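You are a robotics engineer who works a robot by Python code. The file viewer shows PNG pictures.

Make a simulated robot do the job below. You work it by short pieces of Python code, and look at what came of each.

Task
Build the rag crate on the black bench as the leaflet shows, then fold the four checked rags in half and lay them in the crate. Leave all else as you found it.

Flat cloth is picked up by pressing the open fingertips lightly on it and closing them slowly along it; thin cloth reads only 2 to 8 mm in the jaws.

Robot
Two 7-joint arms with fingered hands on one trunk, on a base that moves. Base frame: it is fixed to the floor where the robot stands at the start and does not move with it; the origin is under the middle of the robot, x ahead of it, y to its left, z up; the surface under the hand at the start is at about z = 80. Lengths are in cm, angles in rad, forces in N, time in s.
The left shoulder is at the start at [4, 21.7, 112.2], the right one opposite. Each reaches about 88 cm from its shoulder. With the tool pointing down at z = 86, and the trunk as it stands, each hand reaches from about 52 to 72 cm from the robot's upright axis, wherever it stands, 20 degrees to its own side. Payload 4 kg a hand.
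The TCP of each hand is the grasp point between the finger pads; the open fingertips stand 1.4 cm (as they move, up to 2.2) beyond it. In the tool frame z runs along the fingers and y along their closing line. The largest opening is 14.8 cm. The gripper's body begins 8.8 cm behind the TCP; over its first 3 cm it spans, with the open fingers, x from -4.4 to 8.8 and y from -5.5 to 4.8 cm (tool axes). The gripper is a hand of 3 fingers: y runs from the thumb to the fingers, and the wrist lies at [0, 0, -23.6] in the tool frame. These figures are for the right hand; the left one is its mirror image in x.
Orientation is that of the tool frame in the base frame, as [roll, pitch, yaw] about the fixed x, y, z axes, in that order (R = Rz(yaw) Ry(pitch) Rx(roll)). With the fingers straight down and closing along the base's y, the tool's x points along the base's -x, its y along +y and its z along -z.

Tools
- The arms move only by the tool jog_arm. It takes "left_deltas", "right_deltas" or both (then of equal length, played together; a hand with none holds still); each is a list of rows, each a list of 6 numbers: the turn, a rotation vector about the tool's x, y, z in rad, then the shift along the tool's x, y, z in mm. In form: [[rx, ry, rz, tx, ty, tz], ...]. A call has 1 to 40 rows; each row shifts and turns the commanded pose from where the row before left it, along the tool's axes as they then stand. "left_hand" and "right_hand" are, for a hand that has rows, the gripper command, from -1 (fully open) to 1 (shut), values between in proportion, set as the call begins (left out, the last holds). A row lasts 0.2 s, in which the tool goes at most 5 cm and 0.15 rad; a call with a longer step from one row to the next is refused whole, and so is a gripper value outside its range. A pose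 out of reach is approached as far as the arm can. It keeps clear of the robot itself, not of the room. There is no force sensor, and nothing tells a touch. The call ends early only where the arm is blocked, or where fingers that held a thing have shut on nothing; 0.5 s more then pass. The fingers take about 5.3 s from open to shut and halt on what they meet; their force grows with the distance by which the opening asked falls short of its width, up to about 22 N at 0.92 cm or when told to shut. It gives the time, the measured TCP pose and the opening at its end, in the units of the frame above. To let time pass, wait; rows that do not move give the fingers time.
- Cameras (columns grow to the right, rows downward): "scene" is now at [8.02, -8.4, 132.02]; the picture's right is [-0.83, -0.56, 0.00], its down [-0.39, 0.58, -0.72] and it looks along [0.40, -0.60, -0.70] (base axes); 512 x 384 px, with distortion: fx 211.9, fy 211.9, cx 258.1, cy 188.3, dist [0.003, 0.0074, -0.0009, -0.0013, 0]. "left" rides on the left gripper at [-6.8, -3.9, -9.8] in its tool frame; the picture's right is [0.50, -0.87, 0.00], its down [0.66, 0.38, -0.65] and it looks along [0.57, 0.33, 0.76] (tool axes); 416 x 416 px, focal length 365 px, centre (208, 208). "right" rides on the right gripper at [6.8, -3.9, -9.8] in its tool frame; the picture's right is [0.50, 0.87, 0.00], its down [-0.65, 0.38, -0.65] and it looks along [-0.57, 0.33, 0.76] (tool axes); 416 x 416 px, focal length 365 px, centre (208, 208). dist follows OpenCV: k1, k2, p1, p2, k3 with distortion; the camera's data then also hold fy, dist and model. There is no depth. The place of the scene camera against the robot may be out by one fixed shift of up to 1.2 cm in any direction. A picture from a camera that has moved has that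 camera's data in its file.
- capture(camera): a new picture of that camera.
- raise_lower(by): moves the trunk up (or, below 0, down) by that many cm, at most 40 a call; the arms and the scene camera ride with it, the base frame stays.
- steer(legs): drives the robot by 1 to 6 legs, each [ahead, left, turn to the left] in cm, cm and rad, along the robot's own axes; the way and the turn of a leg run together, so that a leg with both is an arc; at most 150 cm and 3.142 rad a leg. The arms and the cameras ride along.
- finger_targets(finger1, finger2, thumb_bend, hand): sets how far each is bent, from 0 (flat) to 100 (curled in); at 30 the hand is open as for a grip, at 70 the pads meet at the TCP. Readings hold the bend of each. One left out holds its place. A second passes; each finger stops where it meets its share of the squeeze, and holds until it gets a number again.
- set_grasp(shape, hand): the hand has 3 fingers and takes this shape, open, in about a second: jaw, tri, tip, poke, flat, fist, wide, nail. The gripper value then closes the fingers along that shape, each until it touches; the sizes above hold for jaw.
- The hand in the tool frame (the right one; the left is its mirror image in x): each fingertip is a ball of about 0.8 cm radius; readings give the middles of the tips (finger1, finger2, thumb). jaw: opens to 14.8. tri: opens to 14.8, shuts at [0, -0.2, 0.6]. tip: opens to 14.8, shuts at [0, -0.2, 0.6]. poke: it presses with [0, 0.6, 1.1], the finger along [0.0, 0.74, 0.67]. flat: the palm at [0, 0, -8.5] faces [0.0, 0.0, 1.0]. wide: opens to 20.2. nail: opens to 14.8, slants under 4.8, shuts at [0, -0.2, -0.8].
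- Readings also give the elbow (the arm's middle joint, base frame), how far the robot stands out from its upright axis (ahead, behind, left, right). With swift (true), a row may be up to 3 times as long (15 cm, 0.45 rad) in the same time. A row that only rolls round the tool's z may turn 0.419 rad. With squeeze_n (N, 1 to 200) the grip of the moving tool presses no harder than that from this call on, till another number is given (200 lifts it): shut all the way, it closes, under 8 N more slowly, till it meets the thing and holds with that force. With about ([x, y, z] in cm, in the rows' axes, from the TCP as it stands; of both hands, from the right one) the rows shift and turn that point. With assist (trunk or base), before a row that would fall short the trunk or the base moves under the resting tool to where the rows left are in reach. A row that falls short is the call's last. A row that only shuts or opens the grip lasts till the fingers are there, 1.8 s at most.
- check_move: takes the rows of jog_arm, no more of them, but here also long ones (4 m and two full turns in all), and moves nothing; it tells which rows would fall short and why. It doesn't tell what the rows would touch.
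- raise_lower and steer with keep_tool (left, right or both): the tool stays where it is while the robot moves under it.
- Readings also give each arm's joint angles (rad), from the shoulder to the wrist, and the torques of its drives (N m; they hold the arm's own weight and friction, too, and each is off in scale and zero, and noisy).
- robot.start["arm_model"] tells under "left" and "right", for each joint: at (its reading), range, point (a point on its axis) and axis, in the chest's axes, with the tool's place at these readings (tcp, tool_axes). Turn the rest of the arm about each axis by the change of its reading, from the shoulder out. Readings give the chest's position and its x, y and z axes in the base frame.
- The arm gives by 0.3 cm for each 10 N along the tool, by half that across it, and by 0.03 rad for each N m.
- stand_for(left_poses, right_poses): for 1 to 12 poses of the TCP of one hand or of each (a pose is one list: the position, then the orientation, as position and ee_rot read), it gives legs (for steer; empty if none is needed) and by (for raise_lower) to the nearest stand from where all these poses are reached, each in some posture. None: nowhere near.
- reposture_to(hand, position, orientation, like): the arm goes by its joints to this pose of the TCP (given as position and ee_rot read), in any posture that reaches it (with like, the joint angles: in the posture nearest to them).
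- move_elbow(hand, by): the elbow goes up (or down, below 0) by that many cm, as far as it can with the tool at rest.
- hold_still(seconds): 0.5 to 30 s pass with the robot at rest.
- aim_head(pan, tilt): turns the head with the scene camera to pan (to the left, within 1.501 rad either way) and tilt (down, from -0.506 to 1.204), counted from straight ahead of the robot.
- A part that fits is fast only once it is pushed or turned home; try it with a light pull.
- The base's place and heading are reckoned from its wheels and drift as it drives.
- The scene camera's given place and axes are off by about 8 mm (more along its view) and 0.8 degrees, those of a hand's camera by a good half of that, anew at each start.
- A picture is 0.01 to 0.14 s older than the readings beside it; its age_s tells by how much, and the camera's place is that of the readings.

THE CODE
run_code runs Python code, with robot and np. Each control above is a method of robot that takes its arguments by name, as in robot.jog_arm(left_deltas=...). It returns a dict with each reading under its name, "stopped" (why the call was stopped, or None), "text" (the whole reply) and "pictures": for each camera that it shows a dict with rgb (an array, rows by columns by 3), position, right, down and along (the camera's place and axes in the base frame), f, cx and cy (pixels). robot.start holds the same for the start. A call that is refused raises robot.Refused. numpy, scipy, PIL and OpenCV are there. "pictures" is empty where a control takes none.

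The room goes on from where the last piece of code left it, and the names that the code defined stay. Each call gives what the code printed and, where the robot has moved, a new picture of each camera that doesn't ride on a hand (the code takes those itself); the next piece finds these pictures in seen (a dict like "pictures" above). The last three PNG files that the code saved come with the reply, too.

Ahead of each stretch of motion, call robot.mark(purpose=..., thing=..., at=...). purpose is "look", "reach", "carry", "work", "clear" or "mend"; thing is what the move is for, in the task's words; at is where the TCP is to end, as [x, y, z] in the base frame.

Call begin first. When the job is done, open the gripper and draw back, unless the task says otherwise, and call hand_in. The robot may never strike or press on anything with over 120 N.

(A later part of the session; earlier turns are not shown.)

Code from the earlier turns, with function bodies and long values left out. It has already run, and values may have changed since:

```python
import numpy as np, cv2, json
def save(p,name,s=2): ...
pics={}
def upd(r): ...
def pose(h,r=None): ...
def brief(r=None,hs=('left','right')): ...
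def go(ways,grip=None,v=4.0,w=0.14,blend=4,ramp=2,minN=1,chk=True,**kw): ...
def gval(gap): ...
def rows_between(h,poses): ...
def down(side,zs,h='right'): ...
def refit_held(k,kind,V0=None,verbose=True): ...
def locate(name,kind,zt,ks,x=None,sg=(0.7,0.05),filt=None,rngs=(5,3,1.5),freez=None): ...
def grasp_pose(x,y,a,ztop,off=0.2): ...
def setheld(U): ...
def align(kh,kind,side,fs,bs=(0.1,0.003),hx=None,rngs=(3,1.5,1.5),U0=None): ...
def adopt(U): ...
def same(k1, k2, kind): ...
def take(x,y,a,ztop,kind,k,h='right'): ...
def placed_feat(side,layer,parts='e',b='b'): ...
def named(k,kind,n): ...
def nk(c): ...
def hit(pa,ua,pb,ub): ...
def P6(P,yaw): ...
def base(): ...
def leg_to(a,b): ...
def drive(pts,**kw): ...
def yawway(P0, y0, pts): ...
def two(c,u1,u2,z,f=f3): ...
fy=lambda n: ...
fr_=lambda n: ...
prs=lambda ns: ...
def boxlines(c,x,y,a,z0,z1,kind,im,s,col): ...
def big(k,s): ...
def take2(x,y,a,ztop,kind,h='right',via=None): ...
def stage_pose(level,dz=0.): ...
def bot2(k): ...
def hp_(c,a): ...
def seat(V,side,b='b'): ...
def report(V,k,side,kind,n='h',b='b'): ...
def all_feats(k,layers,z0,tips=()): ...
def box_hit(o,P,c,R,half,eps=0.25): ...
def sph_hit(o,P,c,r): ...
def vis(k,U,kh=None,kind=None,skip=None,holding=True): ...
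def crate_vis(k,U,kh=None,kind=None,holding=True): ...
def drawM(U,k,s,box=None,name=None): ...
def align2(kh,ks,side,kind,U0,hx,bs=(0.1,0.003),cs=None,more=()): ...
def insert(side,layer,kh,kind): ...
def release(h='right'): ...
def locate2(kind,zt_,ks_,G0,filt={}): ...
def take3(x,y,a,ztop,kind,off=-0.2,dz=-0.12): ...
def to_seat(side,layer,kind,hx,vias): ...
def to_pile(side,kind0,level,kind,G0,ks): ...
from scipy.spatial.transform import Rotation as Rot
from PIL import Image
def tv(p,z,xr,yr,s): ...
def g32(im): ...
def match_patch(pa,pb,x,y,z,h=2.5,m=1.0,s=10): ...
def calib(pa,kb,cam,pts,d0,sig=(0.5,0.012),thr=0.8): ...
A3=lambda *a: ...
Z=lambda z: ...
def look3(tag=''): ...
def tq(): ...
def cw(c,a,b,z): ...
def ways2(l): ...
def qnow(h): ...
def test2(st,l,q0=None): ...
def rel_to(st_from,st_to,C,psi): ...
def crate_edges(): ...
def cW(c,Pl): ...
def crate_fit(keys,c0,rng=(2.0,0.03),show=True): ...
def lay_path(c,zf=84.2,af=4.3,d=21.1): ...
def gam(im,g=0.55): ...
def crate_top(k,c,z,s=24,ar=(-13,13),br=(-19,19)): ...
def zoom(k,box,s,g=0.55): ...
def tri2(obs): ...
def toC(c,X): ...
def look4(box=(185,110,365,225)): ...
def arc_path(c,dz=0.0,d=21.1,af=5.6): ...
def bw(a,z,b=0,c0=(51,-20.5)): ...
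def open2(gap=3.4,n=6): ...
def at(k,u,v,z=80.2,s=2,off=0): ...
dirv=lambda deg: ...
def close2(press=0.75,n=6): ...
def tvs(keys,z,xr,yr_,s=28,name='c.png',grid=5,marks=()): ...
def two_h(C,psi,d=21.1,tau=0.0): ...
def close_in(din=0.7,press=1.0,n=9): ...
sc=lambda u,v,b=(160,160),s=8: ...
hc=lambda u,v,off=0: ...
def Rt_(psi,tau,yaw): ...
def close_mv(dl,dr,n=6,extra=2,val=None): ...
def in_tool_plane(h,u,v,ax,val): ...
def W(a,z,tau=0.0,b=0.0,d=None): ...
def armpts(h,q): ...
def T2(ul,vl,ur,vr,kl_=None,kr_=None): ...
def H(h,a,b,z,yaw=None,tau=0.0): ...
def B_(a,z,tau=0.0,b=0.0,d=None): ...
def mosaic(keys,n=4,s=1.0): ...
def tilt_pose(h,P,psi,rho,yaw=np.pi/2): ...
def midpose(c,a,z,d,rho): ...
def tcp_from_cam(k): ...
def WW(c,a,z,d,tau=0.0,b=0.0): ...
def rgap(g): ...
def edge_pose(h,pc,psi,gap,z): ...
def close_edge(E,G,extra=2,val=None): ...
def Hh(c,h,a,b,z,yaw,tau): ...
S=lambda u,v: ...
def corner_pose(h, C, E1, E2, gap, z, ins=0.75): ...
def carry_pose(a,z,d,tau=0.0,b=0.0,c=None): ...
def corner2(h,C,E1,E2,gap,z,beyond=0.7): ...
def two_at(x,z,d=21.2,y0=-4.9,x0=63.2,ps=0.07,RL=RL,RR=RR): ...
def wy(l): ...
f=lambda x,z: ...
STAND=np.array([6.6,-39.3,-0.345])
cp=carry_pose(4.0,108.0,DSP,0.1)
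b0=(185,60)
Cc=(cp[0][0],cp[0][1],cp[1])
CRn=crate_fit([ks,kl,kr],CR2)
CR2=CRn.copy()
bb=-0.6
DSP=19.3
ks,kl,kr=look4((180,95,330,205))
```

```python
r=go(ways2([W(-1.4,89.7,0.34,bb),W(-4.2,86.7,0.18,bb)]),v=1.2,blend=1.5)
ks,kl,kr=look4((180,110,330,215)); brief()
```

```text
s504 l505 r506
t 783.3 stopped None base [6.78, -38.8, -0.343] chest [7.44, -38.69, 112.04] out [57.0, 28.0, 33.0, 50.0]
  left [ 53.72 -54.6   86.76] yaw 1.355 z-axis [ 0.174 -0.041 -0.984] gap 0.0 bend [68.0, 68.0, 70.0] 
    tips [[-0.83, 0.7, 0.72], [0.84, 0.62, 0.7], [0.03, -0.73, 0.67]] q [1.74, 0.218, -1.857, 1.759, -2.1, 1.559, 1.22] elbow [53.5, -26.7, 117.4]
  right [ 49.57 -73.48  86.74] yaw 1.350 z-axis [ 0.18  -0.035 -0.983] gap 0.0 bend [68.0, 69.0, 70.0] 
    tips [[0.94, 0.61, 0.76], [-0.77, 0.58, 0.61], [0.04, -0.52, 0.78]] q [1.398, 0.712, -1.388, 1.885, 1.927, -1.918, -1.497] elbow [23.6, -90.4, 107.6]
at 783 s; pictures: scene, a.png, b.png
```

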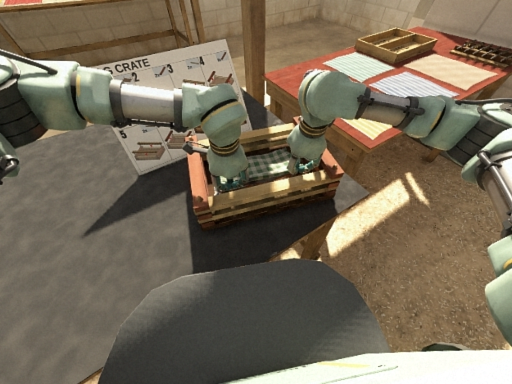

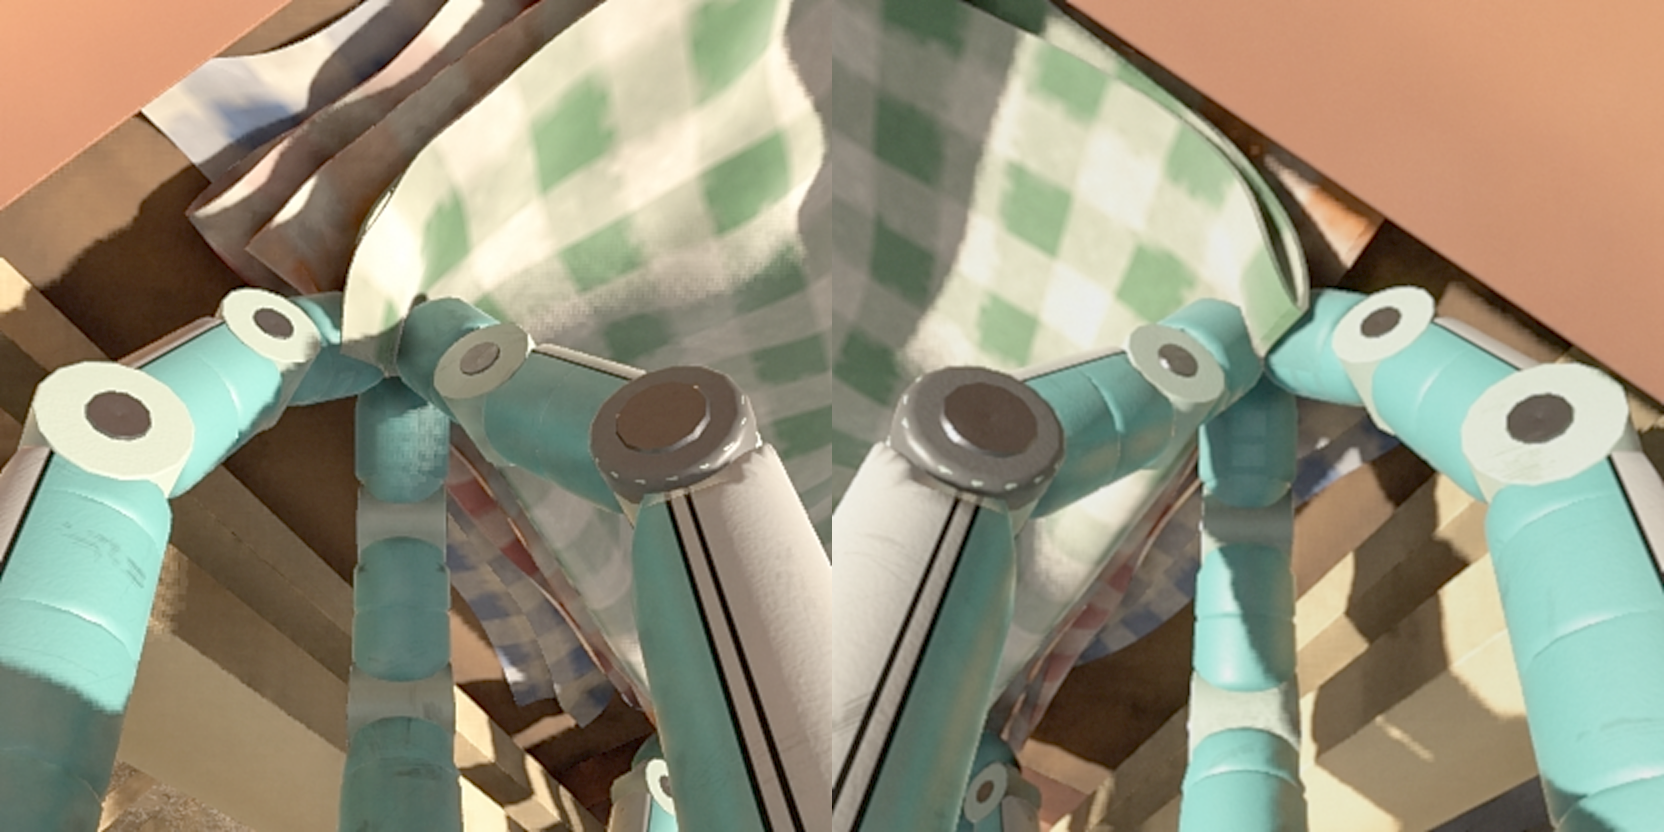

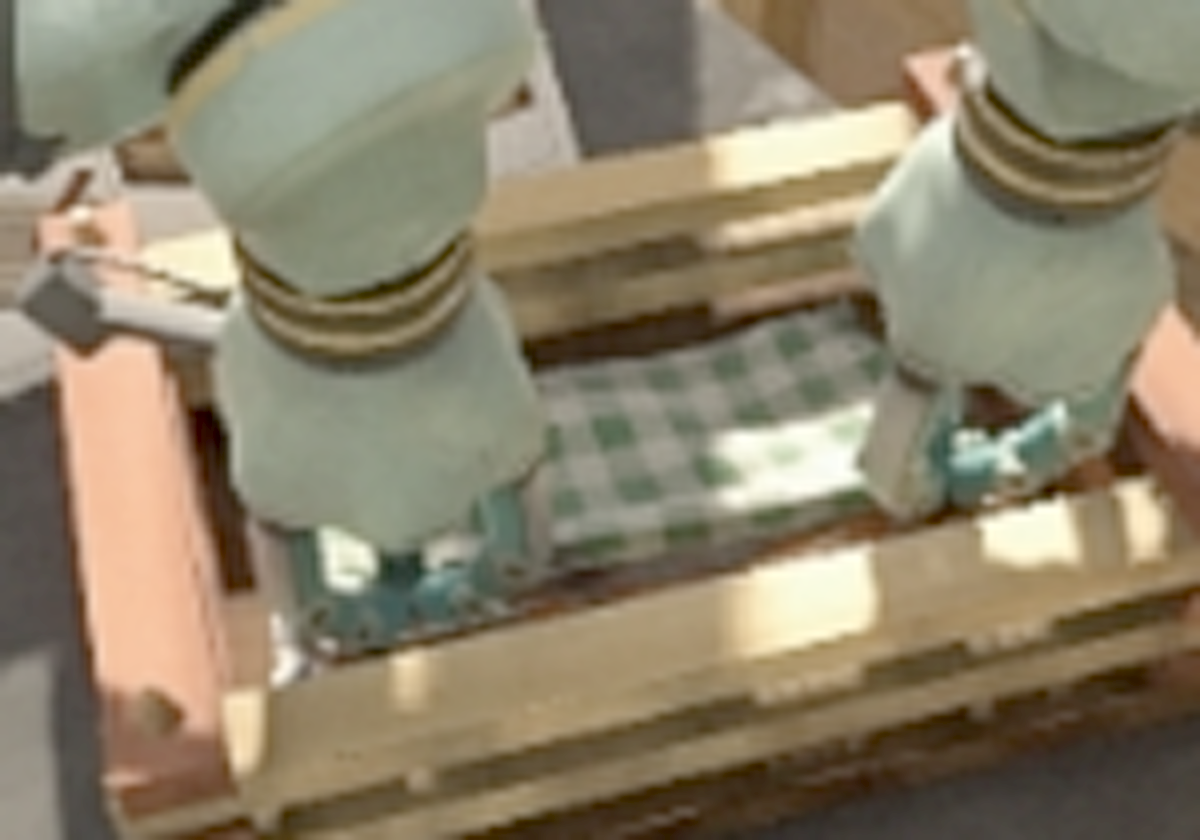

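```python
robot.mark(purpose='clear',thing='green checked rag (folded)',at=[float(x) for x in cw(CR2,1.0,bb,102.0)])
r=upd(robot.jog_arm(left_deltas=[[0]*6]*4,right_deltas=[[0]*6]*4,left_hand=gval(2.4),right_hand=gval(2.4)))
r=go(ways2([W(-4.3,88.8,0.12,bb,d=19.6),W(-3.7,91.5,0.12,bb,d=19.6)]),v=1.5,blend=2)
ks,kl,kr=look4((180,110,330,215))
```

```text
s507 l508 r509
at 788 s; pictures: scene, a.png, b.png
```

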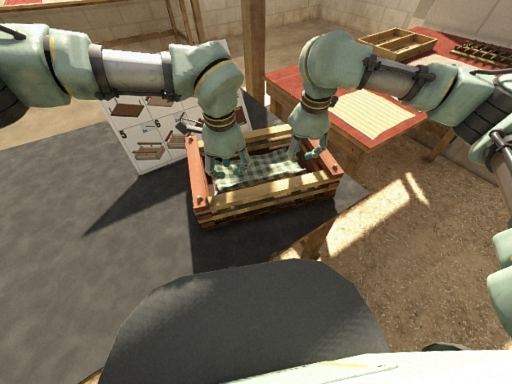

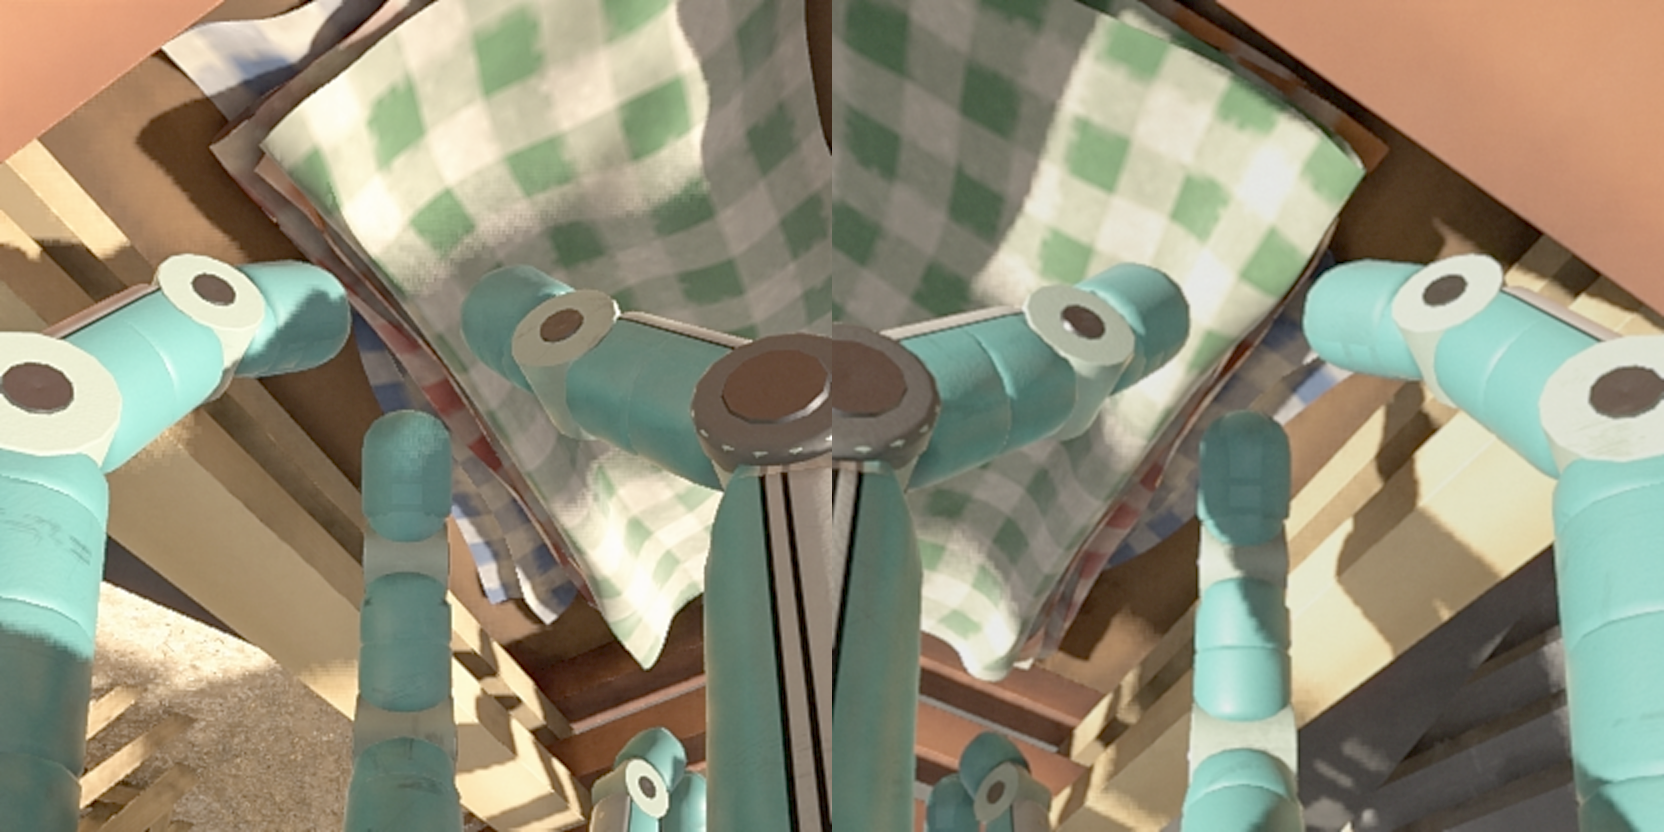

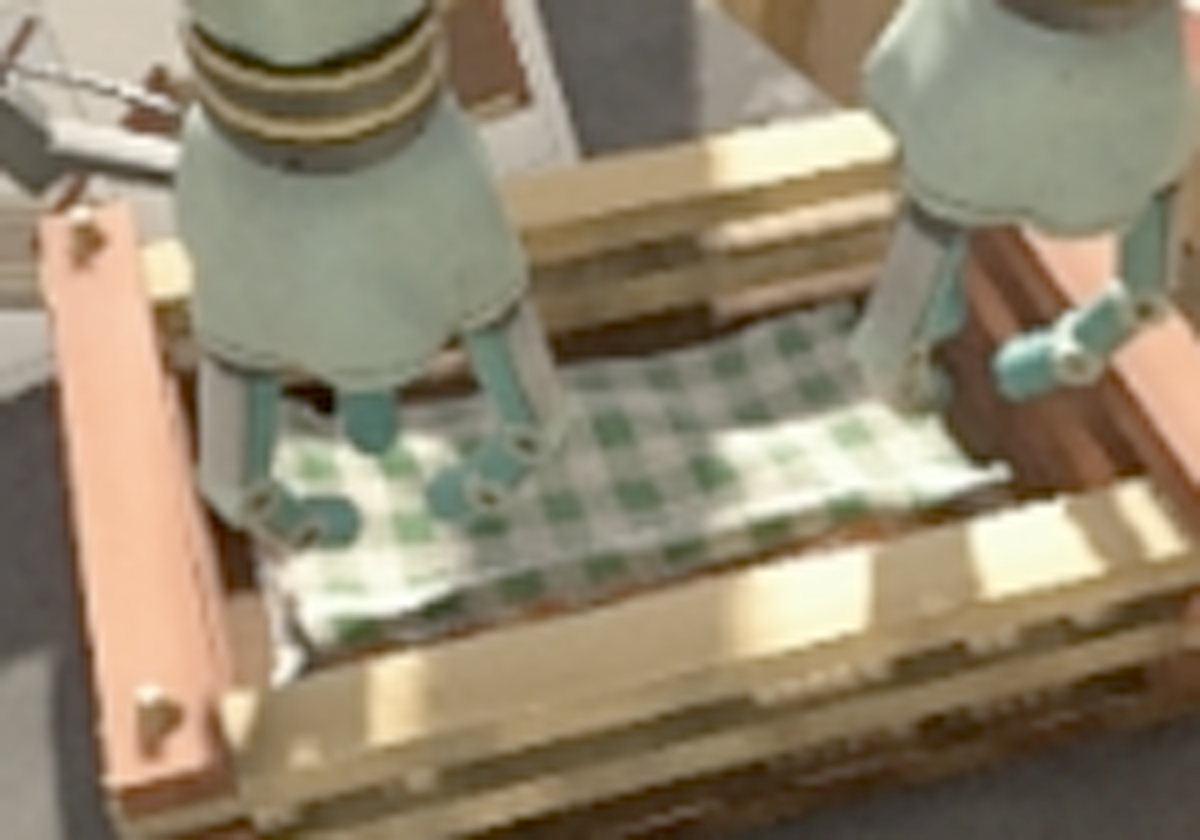

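```python
r=go(ways2([W(-1.0,97.0,0.18,bb,d=20.5),W(1.5,103.0,0.25,bb,d=22.0)]),v=2.5,blend=2)
ks,kl,kr=look4((180,110,330,215)); brief()
Image.fromarray(np.hstack([crate_top(k,CR2,84.0,16) for k in (ks,kl,kr)])).save('c.png')
```

```text
s510 l511 r512
t 789.6 stopped None base [6.78, -38.8, -0.343] chest [7.45, -38.66, 112.04] out [63.0, 28.0, 34.0, 48.0]
  left [ 59.65 -54.54 103.  ] yaw 1.350 z-axis [ 0.238 -0.06  -0.969] gap 2.38 bend [63.0, 63.0, 64.0] 
    tips [[-1.81, 0.91, 0.63], [1.84, 1.04, 0.61], [-0.02, -2.0, 0.58]] q [2.018, 0.237, -1.789, 1.538, -1.906, 1.719, 0.86] elbow [50.9, -25.0, 127.2]
  right [ 54.86 -76.02 103.  ] yaw 1.346 z-axis [ 0.236 -0.056 -0.97 ] gap 2.48 bend [63.0, 64.0, 63.0] 
    tips [[1.83, 1.02, 0.63], [-1.7, 1.09, 0.62], [0.03, -1.97, 0.63]] q [1.737, 0.625, -1.374, 1.597, 2.241, -2.098, -1.578] elbow [26.0, -88.4, 117.9]
at 790 s; pictures: scene, a.png, b.png, c.png
```

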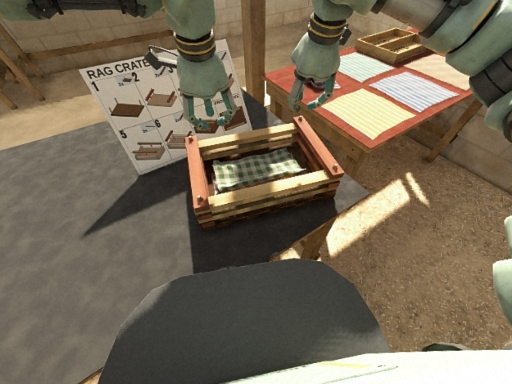

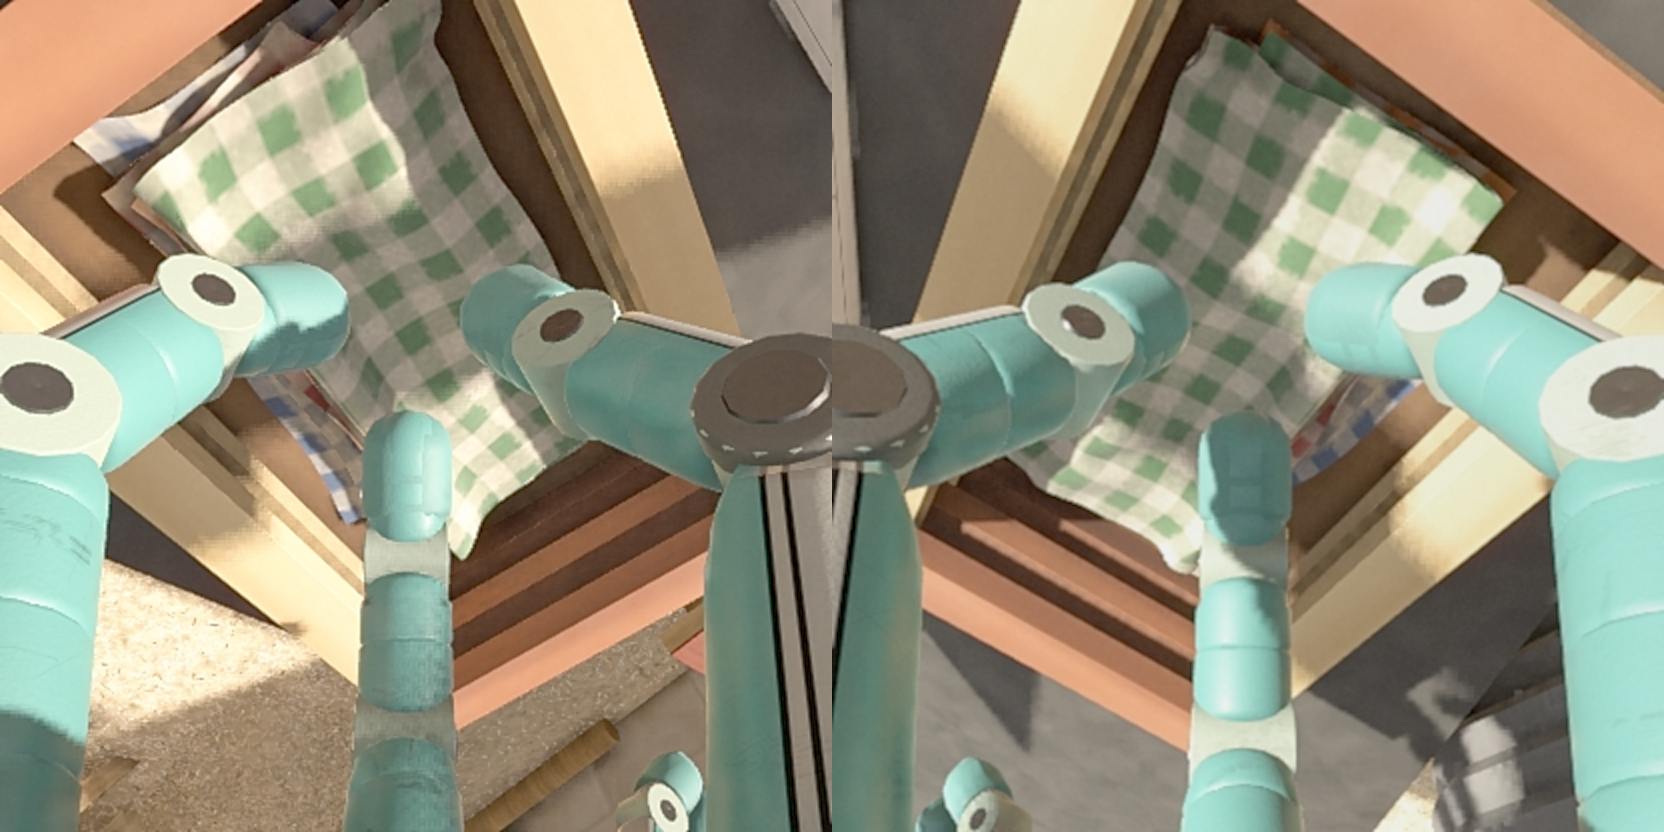

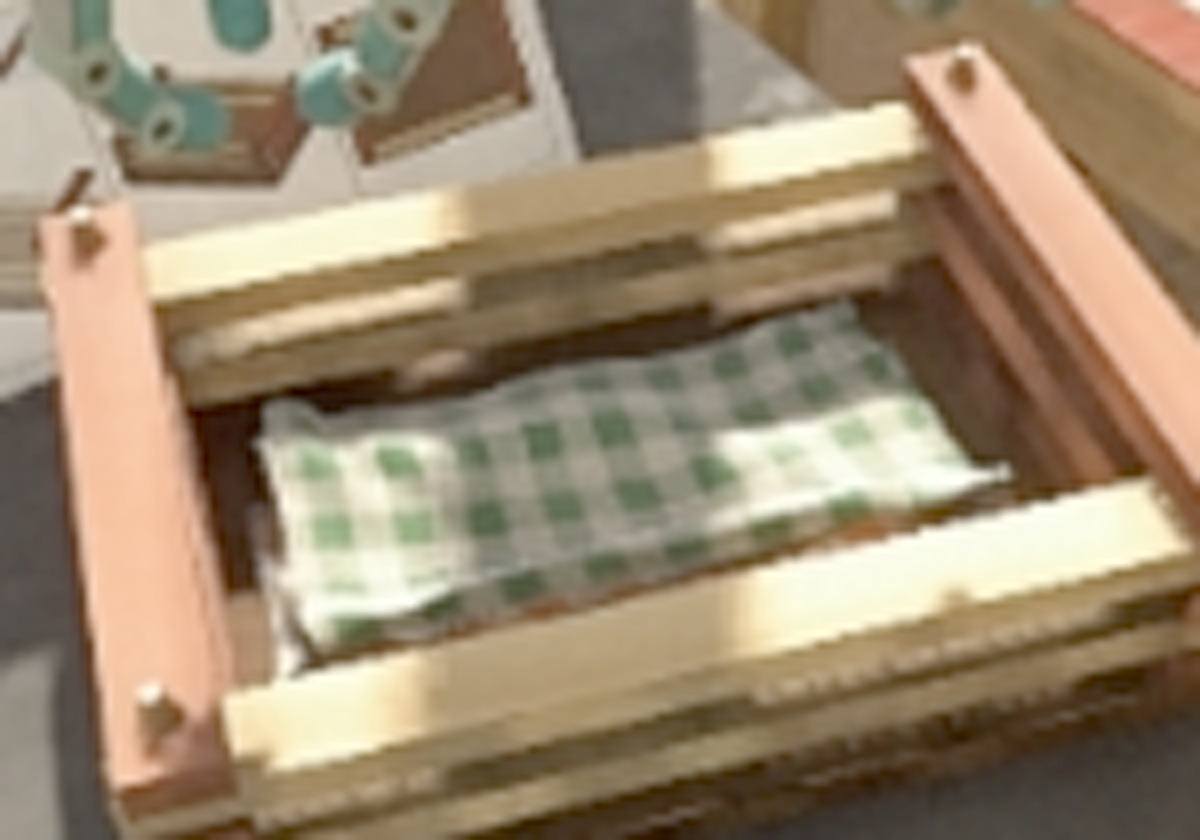

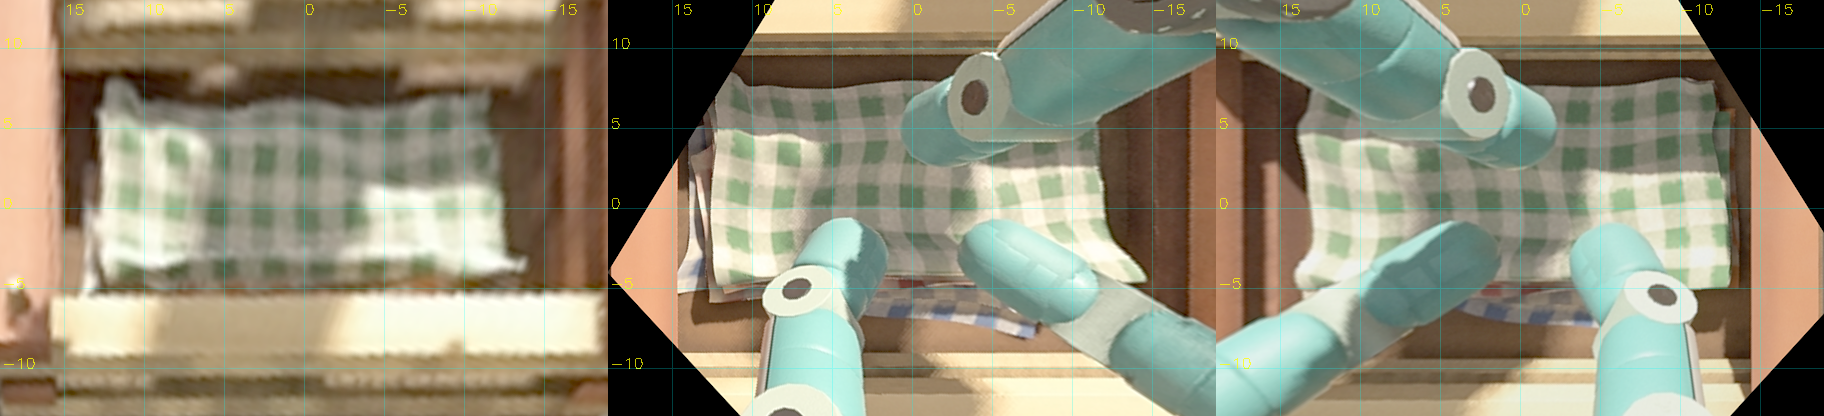

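```python
B=base(); Cb=A3(B[0],B[1],0)+Rot.from_euler('z',B[2]).apply(A3(40,0,0))+A3(0,0,106)
robot.mark(purpose='clear',thing='rag crate',at=[float(x) for x in Cb])
r=go(ways2([(Cb,B[2],42.0,0.15)]),grip={'left':-1.0,'right':-1.0},v=1.6,minN=22,squeeze_n=200)
brief(); ks=nk('scene'); save(pics[ks],'b.png',3)
CRn=crate_fit([ks],CR2,rng=(1.0,0.015))
Image.fromarray(zoom(ks,(70,30,360,240),5,0.65)).save('a.png')
```

```text
t 794.6 stopped None base [6.78, -38.8, -0.343] chest [7.35, -38.57, 112.05] out [49.0, 28.0, 53.0, 54.0]
  left [ 51.45 -32.48 106.04] yaw 1.234 z-axis [ 0.147 -0.044 -0.988] gap 14.73 bend [30.0, 30.0, 30.0] 
    tips [[-7.25, 4.09, 0.63], [7.11, 4.08, 0.48], [-0.02, -8.23, 0.6]] q [2.224, 0.824, -1.77, 2.166, -1.794, 1.862, 0.714] elbow [46.9, -3.3, 128.0]
  right [ 37.39 -72.05 105.9 ] yaw 1.229 z-axis [ 0.149 -0.048 -0.988] gap 14.73 bend [30.0, 30.0, 30.0] 
    tips [[7.04, 4.09, 0.63], [-7.13, 4.05, 0.61], [-0.01, -8.23, 0.59]] q [2.021, 0.864, -1.508, 2.169, 2.597, -2.087, -1.103] elbow [16.7, -92.3, 123.6]
[(np.float64(173.8), array([ 55.689, -64.432,  -0.214])), (np.float64(173.8), array([ 55.688, -64.432,  -0.214])), (np.float64(173.8), array([ 55.687, -64.433,  -0.214])), (np.float64(173.8), array([ 55.688, -64.43 ,  -0.214]))] shift [-0.207 -0.056  0.003]
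at 795 s; pictures: scene, b.png, c.png, a.png
```

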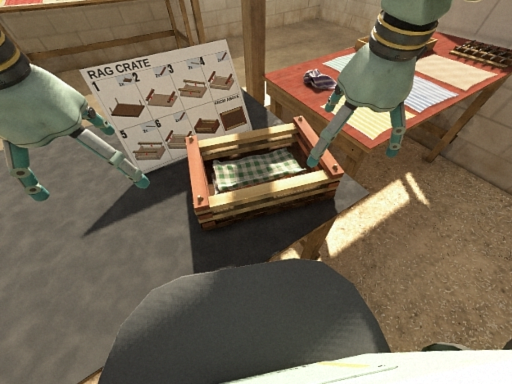

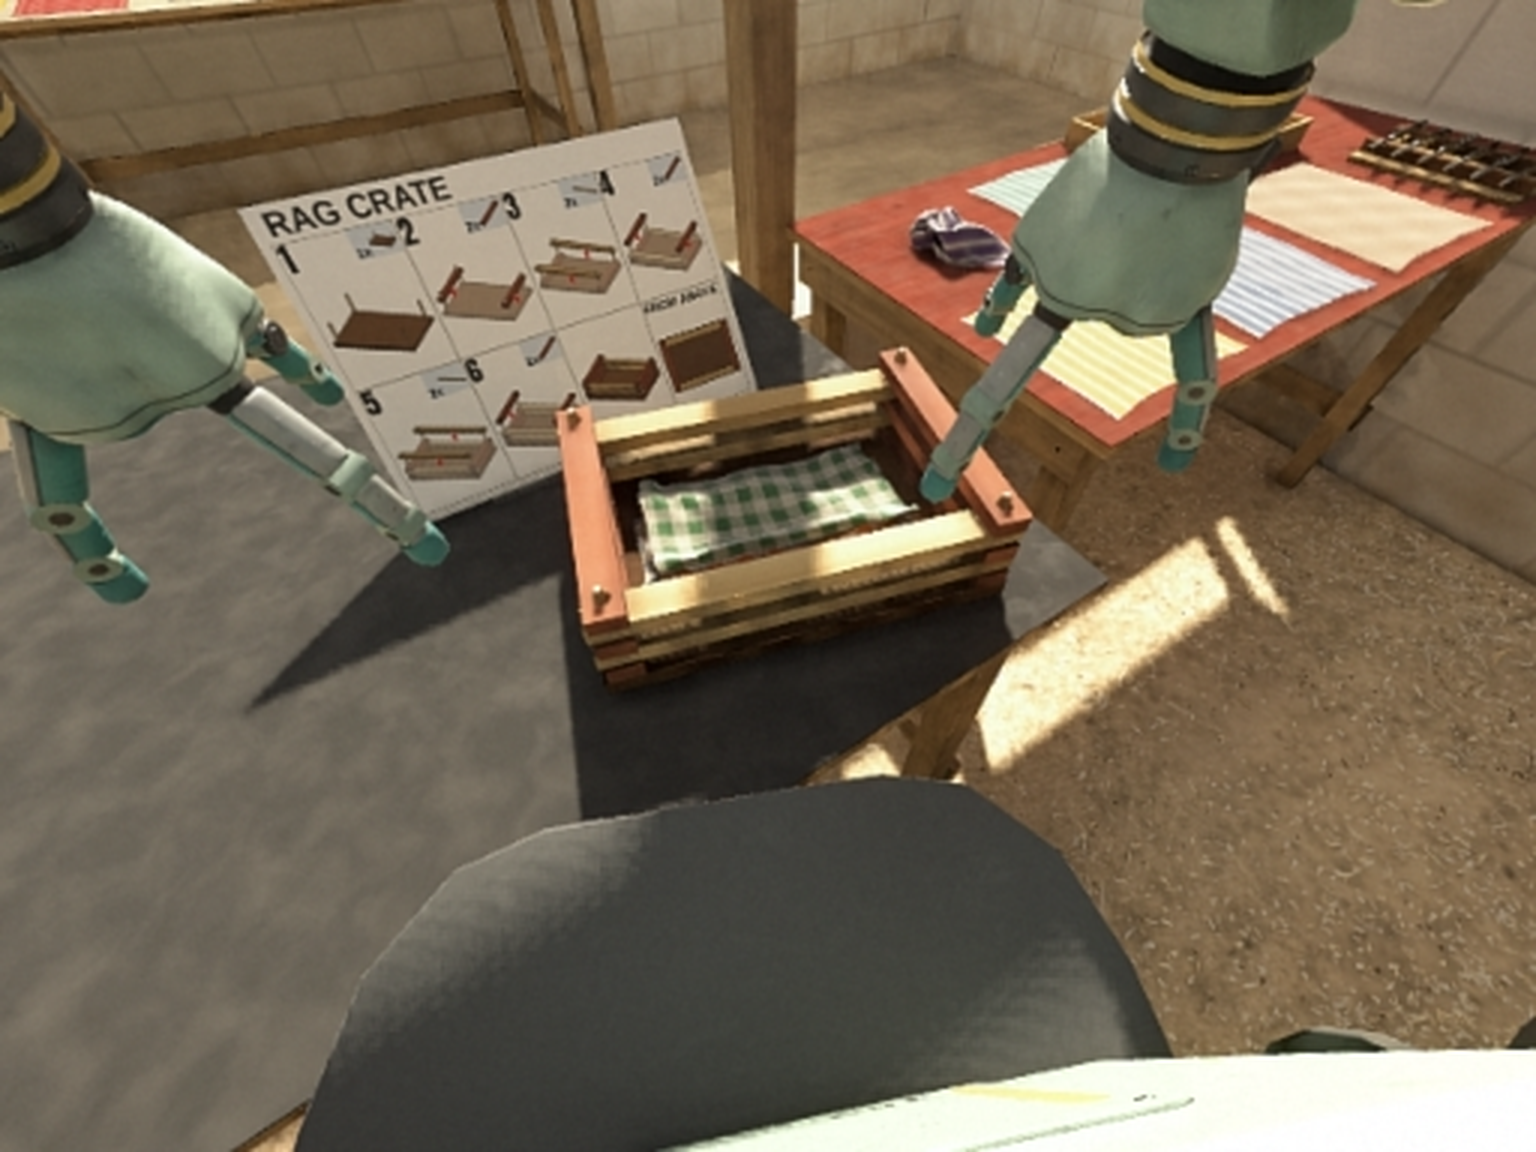

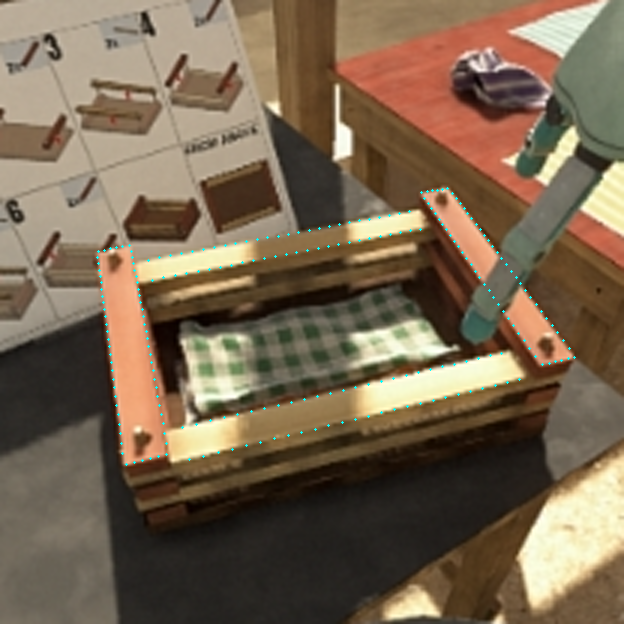

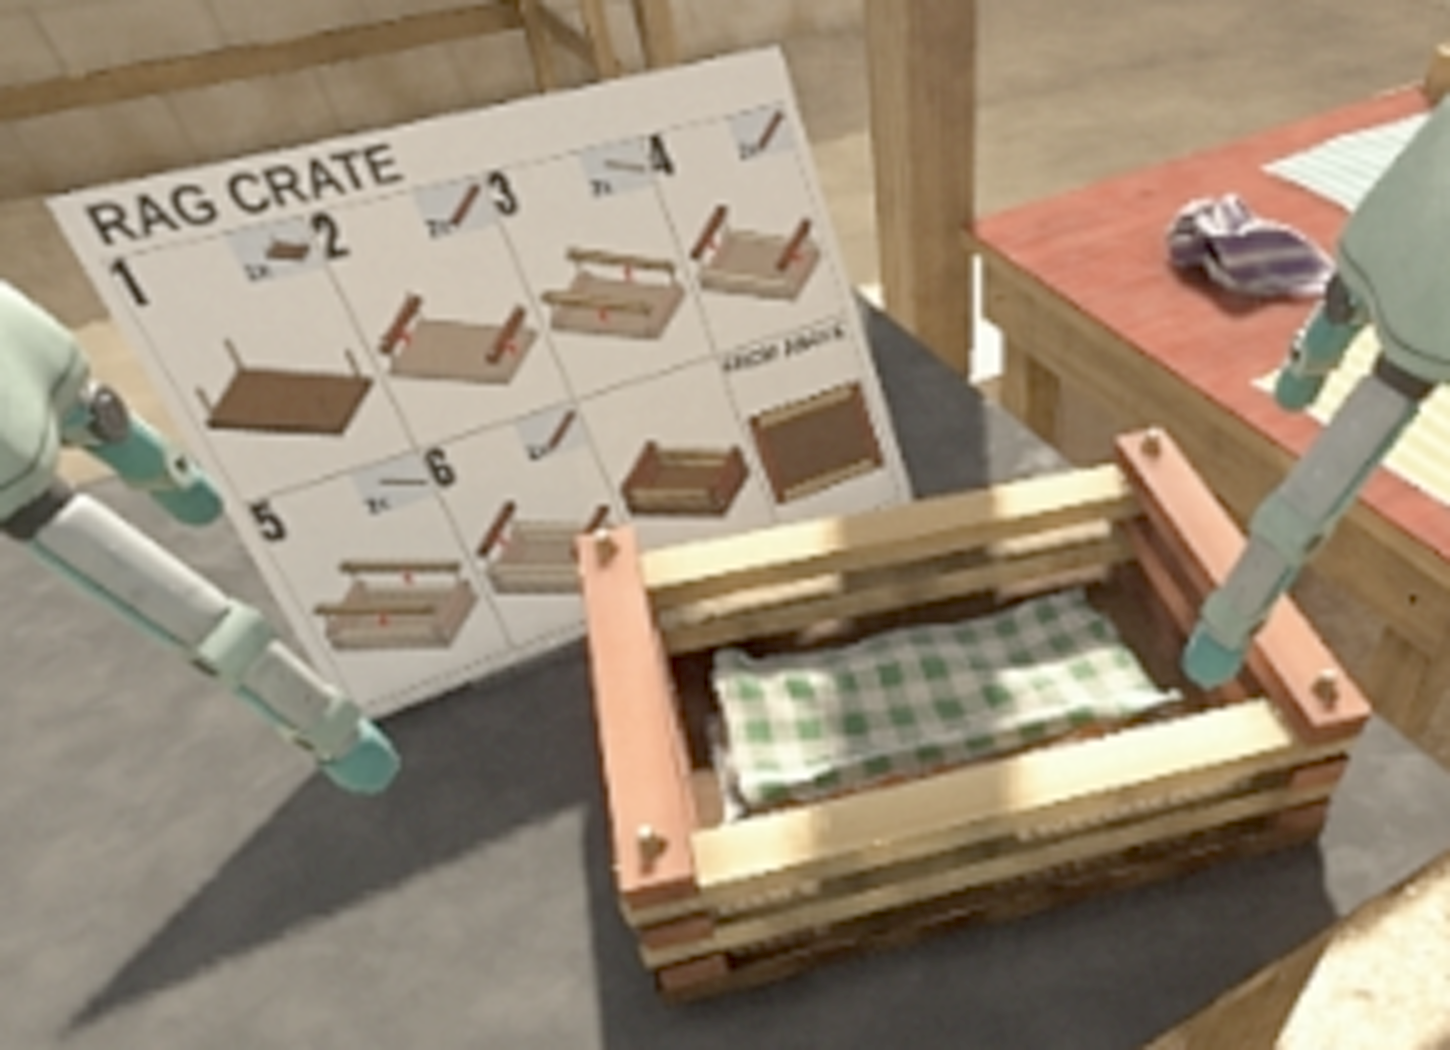

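Request:
hand_in()

```text
Handed in.
```

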